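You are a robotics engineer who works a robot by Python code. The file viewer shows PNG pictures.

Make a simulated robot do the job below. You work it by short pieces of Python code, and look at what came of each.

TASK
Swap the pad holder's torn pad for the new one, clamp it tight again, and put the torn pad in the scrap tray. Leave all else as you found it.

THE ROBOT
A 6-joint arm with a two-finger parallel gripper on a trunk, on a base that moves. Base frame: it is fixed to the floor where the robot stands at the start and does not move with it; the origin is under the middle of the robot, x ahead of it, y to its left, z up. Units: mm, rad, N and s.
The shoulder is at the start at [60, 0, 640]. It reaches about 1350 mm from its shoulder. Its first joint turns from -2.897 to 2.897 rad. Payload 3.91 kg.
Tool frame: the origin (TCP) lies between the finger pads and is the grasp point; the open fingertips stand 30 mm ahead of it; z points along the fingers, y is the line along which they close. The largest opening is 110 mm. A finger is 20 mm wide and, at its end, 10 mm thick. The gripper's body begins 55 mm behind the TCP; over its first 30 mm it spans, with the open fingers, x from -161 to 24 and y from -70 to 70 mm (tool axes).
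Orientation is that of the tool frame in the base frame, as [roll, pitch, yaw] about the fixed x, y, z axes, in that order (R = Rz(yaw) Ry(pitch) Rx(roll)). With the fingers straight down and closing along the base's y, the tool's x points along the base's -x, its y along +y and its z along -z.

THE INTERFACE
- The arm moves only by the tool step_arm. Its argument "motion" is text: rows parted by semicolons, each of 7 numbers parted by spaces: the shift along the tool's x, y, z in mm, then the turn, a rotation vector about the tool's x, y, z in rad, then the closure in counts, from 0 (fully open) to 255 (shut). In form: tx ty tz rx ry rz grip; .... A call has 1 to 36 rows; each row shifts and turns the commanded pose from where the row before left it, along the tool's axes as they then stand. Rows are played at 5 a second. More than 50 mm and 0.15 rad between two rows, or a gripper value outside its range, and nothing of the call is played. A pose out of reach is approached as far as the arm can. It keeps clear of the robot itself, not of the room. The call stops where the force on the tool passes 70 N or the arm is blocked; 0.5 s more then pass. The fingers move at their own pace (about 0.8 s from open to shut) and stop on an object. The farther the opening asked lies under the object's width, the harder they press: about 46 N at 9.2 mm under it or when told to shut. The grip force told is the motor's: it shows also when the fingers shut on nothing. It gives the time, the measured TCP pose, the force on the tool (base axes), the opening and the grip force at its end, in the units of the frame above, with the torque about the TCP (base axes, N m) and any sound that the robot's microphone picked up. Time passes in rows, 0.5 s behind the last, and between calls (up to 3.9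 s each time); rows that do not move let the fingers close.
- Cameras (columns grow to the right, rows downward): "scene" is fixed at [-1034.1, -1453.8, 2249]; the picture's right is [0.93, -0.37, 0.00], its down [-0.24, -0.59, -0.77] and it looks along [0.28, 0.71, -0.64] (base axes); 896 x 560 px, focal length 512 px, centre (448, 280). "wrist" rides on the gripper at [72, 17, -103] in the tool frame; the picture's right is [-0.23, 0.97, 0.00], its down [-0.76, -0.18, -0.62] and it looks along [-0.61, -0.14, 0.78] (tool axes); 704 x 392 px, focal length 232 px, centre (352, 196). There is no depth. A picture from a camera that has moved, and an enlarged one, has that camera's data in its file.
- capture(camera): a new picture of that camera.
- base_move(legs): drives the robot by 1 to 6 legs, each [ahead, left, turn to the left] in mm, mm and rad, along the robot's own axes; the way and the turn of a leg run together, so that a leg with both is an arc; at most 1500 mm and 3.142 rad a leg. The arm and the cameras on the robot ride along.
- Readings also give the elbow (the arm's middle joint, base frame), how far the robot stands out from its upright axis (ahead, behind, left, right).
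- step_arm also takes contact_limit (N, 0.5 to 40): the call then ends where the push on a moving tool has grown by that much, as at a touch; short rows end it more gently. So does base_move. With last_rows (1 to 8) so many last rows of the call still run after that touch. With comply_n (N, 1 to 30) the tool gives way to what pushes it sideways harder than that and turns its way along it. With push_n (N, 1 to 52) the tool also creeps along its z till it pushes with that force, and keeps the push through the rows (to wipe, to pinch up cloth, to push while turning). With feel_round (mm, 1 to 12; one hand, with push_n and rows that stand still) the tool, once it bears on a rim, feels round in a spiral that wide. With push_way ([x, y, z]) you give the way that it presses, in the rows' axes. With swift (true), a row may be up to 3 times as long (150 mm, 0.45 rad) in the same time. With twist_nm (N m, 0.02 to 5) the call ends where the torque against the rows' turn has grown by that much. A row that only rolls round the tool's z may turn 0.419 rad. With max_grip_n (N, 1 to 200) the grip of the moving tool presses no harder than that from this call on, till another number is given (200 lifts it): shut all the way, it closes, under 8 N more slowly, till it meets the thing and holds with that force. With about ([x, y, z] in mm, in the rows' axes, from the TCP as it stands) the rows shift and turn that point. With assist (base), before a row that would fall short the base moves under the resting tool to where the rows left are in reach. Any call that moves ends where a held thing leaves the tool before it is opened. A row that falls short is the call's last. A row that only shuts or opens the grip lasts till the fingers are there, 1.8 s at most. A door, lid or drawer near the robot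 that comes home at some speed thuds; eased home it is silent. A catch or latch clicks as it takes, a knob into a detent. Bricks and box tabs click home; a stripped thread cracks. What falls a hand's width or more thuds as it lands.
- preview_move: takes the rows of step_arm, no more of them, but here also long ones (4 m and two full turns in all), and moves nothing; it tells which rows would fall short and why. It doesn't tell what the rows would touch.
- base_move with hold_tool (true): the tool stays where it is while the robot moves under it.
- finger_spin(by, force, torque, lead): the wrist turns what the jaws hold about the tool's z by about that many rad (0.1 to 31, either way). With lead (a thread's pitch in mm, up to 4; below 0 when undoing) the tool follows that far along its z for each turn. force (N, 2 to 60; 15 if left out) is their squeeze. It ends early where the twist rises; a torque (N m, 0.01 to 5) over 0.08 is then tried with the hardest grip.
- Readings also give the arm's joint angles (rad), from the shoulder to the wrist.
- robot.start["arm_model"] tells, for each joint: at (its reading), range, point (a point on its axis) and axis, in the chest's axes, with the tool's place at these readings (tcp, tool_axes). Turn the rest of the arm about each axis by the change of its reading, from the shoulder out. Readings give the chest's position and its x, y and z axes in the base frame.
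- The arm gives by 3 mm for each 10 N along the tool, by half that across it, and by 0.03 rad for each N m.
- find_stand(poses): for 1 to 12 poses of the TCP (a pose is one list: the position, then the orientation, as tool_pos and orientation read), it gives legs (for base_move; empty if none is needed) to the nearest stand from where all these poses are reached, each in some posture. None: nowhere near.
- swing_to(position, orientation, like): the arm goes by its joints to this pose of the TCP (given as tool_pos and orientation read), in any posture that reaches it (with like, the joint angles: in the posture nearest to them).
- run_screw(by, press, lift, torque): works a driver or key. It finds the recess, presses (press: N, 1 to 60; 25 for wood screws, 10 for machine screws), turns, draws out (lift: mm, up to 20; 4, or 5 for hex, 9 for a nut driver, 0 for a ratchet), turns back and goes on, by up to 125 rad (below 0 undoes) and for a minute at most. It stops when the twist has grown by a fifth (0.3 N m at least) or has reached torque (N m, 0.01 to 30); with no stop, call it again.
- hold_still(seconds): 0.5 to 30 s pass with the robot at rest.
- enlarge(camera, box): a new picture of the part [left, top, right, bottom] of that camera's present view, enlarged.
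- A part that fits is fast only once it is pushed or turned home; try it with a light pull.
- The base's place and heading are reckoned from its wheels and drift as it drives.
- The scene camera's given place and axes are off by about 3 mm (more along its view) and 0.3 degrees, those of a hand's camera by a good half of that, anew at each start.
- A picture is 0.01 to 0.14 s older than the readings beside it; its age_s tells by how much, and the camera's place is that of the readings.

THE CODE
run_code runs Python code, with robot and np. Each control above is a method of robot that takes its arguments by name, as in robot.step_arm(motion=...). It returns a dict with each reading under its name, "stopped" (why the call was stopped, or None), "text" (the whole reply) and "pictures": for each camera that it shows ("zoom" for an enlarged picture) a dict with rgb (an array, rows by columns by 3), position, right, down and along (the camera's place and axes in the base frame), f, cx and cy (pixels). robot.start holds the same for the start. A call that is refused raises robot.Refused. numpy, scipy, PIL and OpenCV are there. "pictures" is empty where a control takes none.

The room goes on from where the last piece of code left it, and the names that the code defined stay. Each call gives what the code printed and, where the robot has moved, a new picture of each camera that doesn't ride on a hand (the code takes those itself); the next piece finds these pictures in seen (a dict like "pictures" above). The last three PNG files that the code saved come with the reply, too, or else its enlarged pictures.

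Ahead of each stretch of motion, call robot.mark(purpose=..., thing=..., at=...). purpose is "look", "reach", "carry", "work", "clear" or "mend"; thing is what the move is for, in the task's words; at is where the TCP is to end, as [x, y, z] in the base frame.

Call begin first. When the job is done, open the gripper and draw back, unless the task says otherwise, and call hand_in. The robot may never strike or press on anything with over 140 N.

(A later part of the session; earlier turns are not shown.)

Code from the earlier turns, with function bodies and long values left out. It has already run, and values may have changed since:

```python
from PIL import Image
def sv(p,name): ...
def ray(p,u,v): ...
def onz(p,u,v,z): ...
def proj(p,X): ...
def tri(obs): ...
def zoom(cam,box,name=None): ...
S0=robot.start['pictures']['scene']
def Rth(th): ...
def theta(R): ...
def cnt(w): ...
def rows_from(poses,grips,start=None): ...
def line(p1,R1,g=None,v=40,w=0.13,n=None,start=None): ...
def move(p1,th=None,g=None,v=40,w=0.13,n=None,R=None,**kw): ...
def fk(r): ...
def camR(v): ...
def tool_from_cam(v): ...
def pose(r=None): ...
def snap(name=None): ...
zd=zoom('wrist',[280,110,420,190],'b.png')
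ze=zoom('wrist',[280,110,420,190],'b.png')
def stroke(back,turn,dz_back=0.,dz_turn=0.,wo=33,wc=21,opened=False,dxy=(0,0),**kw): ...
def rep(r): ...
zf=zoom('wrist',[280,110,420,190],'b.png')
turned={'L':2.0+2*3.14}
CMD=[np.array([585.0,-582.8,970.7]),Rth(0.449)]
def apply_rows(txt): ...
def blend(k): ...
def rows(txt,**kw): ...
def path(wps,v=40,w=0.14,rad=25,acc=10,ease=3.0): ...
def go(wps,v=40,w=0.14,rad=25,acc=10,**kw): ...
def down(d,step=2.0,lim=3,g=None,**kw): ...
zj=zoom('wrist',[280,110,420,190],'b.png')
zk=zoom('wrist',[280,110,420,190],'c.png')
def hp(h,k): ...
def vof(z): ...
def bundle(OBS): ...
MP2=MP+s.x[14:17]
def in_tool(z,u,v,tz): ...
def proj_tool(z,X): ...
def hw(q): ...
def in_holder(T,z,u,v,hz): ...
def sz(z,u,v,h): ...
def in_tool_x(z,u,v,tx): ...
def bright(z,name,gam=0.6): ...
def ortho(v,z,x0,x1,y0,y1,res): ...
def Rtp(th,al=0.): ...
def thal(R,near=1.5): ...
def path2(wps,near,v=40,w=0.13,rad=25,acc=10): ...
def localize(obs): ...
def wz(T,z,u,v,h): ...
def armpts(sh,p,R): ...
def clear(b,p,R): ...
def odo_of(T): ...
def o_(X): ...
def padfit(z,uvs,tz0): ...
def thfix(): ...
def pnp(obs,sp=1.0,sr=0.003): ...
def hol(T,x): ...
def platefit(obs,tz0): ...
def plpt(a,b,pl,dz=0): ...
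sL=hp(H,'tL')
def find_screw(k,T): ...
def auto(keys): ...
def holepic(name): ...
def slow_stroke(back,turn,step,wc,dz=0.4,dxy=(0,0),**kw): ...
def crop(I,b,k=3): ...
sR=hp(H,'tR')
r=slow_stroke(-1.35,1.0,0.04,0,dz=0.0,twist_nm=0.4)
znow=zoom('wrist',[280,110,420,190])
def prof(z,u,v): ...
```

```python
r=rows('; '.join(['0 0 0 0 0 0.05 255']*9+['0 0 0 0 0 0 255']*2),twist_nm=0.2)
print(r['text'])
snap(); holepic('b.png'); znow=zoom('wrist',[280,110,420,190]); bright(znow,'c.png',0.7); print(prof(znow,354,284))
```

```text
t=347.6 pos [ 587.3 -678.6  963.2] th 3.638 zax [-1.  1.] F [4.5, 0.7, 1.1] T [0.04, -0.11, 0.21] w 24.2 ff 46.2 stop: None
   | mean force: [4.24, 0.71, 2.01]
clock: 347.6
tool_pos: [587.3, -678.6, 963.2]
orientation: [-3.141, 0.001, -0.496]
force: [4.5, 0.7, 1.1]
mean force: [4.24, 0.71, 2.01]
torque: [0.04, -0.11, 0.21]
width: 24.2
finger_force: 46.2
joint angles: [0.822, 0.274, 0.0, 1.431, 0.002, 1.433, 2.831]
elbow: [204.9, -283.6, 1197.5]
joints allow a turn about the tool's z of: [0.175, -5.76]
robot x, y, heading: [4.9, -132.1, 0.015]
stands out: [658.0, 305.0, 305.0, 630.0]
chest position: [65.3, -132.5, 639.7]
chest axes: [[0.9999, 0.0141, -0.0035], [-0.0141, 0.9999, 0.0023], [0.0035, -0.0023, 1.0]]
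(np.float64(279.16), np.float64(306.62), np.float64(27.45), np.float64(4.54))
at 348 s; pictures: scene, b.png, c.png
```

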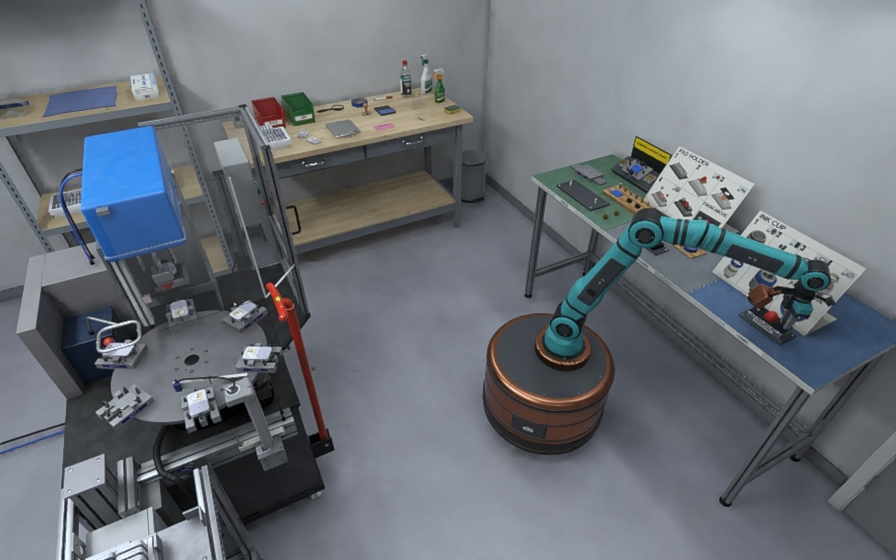

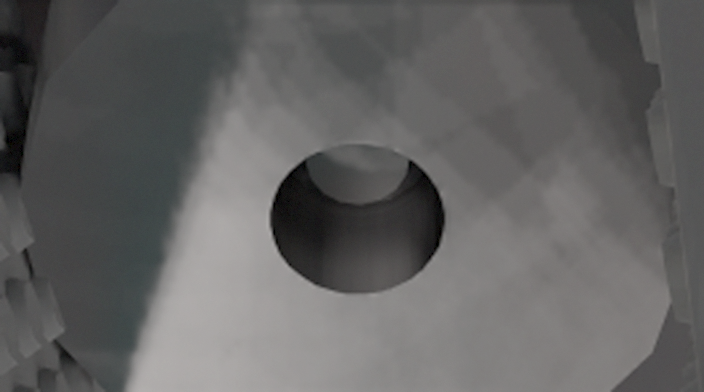

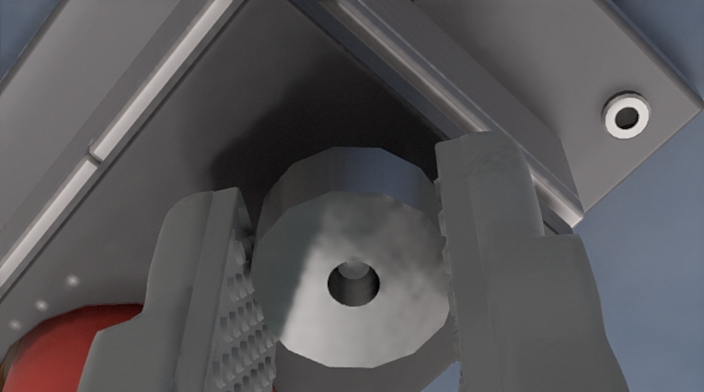

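```python
robot.mark(purpose='clear',thing='right thumb nut',at=[float(sR[0]),float(sR[1]),1002])
rows('0 0 0 0 0 0 %d'%cnt(34))
robot.mark(purpose='reach',thing='left thumb nut',at=[float(sL[0]),float(sL[1]),963])
c0=CMD[0].copy()
r=rows(path2([(c0+[0,0,42],3.4,0,34),([sL[0]+0.2,sL[1]+0.3,1005],1.9,0,36),([sL[0]+0.2,sL[1]+0.3,963],1.456,0,36)],near=3.5,rad=18,acc=12,w=0.145))
snap(); zk2=zoom('wrist',[280,110,420,190]); bright(zk2,'c.png',0.7); print(pose()[0],CMD[0])
```

```text
t=348.6 pos [ 587.5 -679.3  962.1] th 3.638 zax [-1.  3.] F [0.8, -0.2, -0.6] T [0.01, -0.04, -0.03] w 34.6 ff 0.1 stop: None
   | mean force: [0.02, 0.2, -0.22]
t=352.8 pos [ 573.3 -574.7  964.3] th 1.453 zax [4. 2.] F [-0.3, -0.9, -0.2] T [0.01, 0.01, 0.01] w 34.6 ff 0.1 stop: None
[ 573.68 -574.81  964.19] [ 574.61 -574.91  963.33]
at 353 s; pictures: scene, c.png
```

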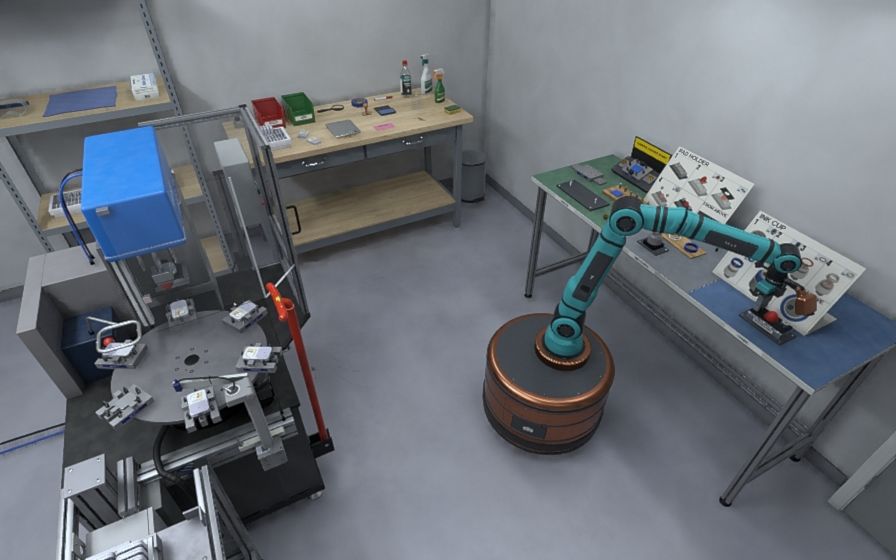

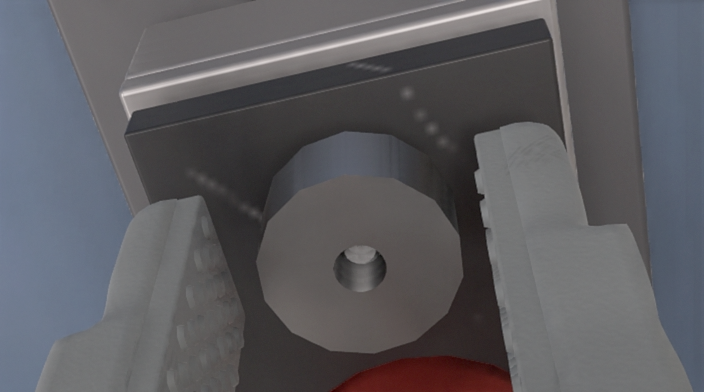

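```python
print(in_tool(zk2,360.5,269,21),prof(zk2,360.5,269))
robot.mark(purpose='work',thing='left thumb nut, tightened',at=[float(sL[0]),float(sL[1]),963])
r=rows('0.5 0.7 0.8 0 0 0 %d; 0 0 0 0 0 0 255; '%cnt(31)+'; '.join(['0 0 0 0 0 0.08 255']*18+['0 0 0 0 0 0 255']*2),twist_nm=0.32)
snap(); holepic('b.png'); znow=zoom('wrist',[280,110,420,190]); bright(znow,'c.png',0.7)
```

```text
[ 0.58  1.54 21.  ] (np.float64(263.68), np.float64(289.19), np.float64(25.51), np.float64(4.06))
t=358.9 pos [ 575.5 -574.2  963.6] th 2.407 zax [-0. -3.] F [-1.6, 1.1, 1.5] T [0.05, -0.06, -0.24] w 23.3 ff 46.1 stop: stopped in row 15: the torque grew by the amount asked; the commanded pose is now the measured one
   | stopped in row 15: the torque grew by the amount asked; the commanded pose is now the measured one
at 359 s; pictures: scene, b.png, c.png
```

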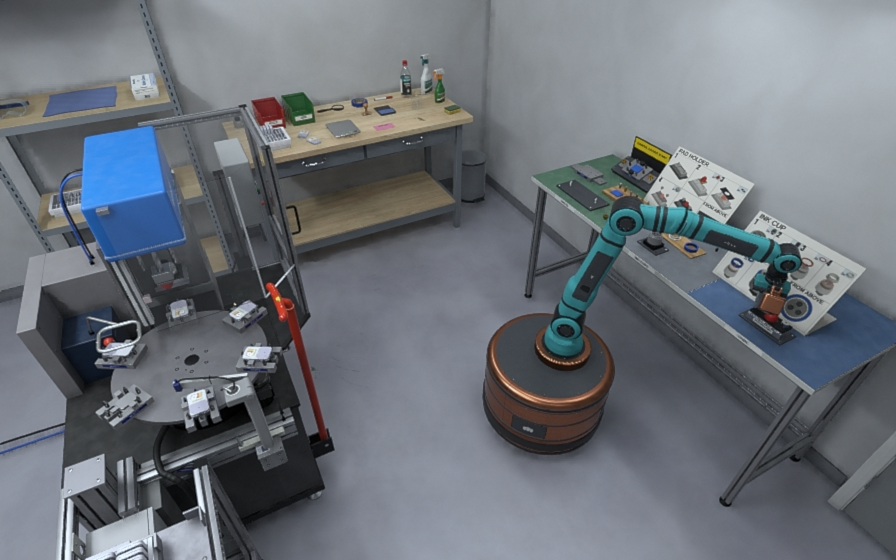

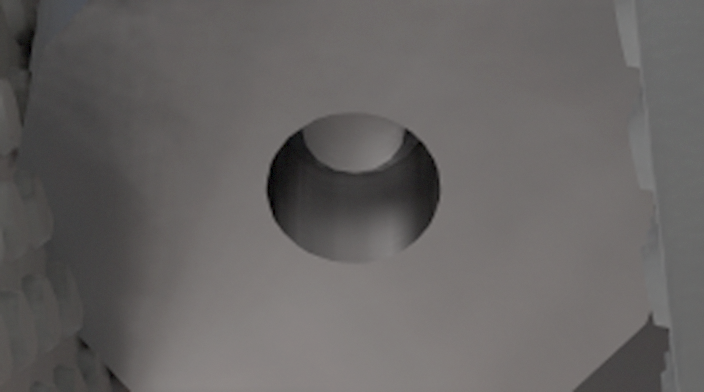

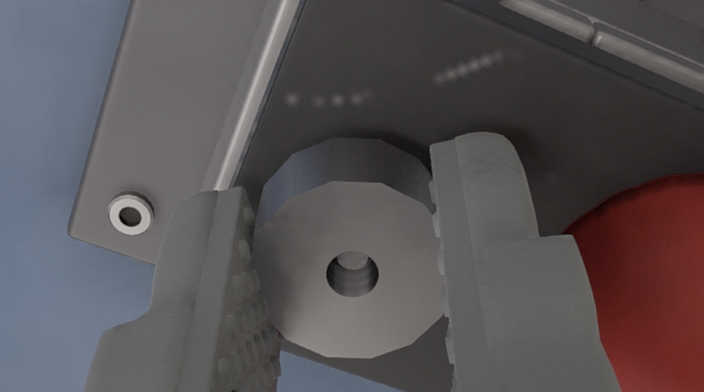

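```python
print(prof(znow,352.5,274))
r=rows('0 0 0 0 0 0.06 255; 0 0 0 0 0 0.06 255; 0 0 0 0 0 0.04 255')
snap(); znow=zoom('wrist',[280,110,420,190]); bright(znow,'c.png',0.7); print(prof(znow,352.5,274))
```

```text
(np.float64(269.56), np.float64(297.1), np.float64(27.54), np.float64(4.56))
t=359.8 pos [ 575.5 -574.1  963.6] th 2.547 zax [-1. -2.] F [-1.3, 1.3, 1.1] T [-0.07, 0.0, 0.37] w 23.3 ff 46.1 stop: None
(np.float64(269.67), np.float64(297.17), np.float64(27.5), np.float64(4.55))
at 360 s; pictures: scene, c.png
```

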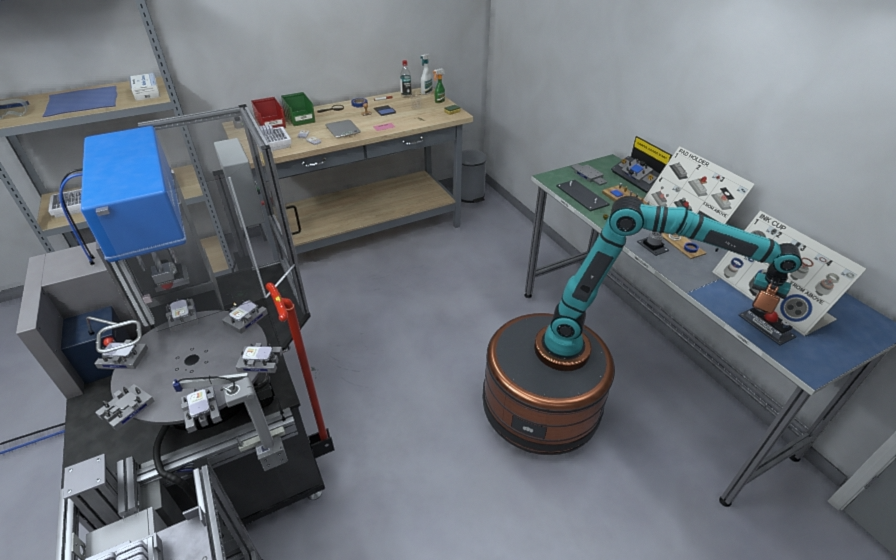

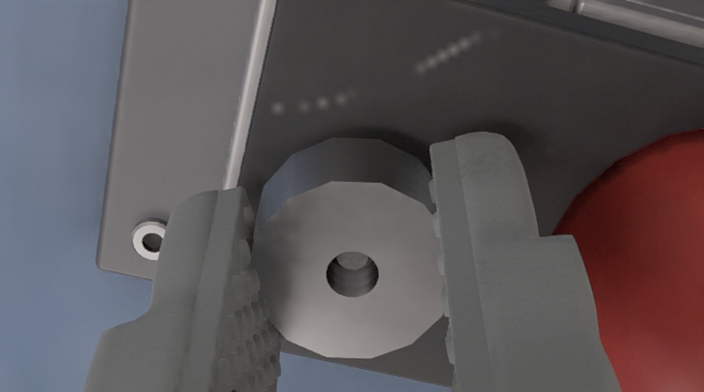

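```python
robot.mark(purpose='clear',thing='pad holder',at=[470,-560,1120])
rows('0 0 0 0 0 0 %d'%cnt(35))
c0=CMD[0].copy()
r=rows(path2([(c0+[0,0,60],None,0,36),([470,-560,1120],None,0,110)],near=2.5,rad=25,acc=10))
vf=snap('a.png'); zf1=zoom('scene',[730,295,810,350],'b.png')
Sf=robot.capture(camera='scene')['pictures']['scene']
Image.fromarray(np.vstack([crop(S0['rgb'],[520,125,896,400],2),crop(Sf['rgb'],[520,125,896,400],2)])).save('c.png')
```

```text
t=360.8 pos [ 575.9 -574.6  963.4] th 2.559 zax [-3.  0.] F [-0.6, -0.2, 0.0] T [-0.03, -0.01, -0.01] w 35.2 ff 0.0 stop: None
   | mean force: [-0.51, 0.62, 0.53]
t=363.0 pos [ 469.9 -562.1 1118.4] th 2.559 zax [ 5. -2.] F [-0.1, -0.3, 0.7] T [-0.02, 0.02, -0.03] w 109.6 ff 0.0 stop: None
at 363 s; pictures: scene, a.png, b.png, c.png
```

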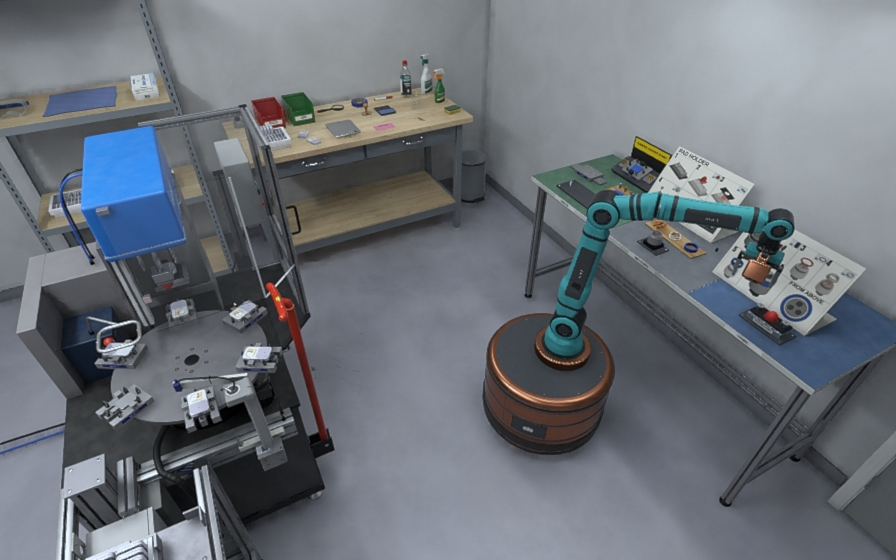

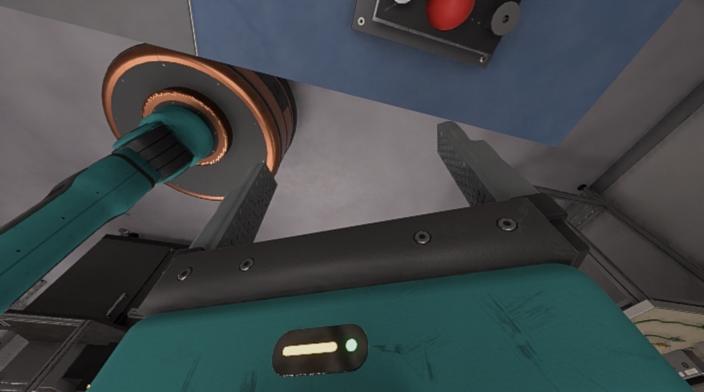

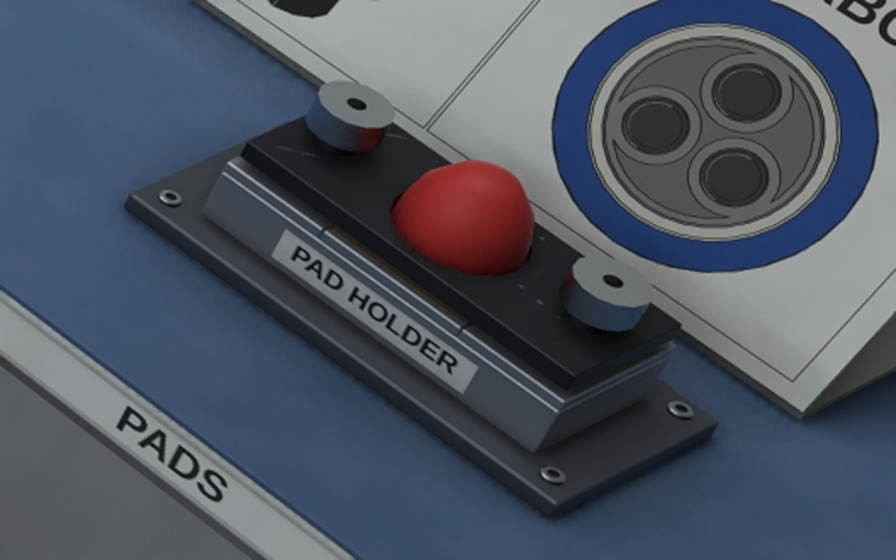

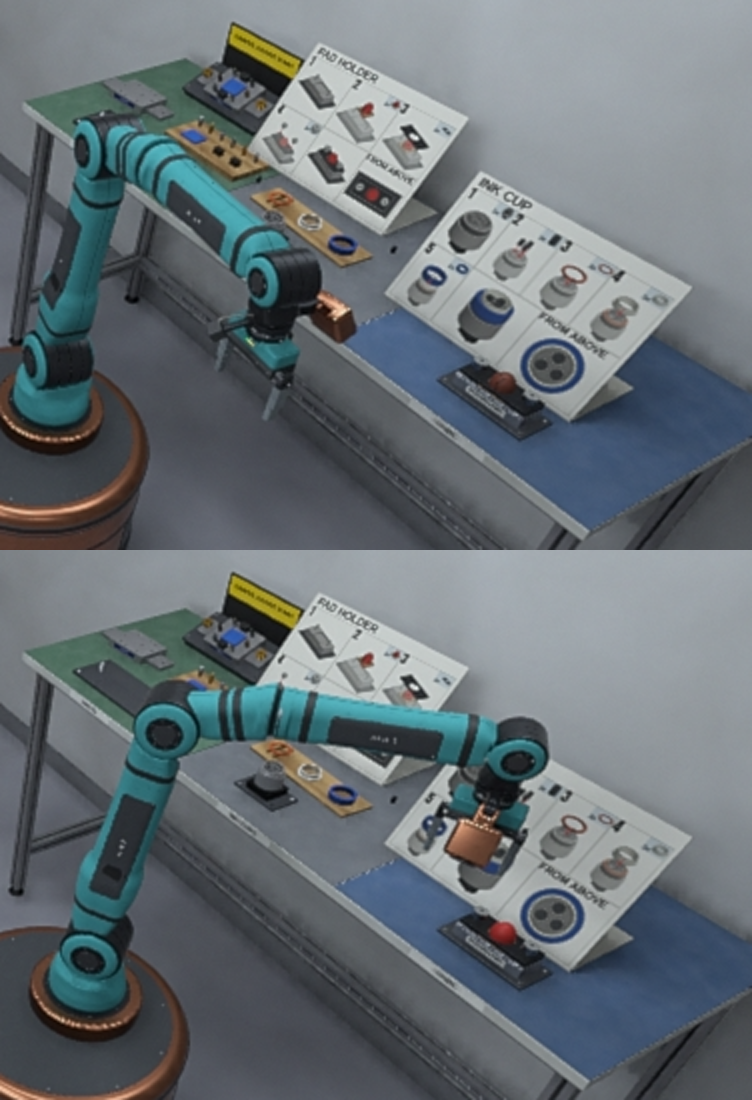

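Request:
hand_in()

```text
Handed in.
```

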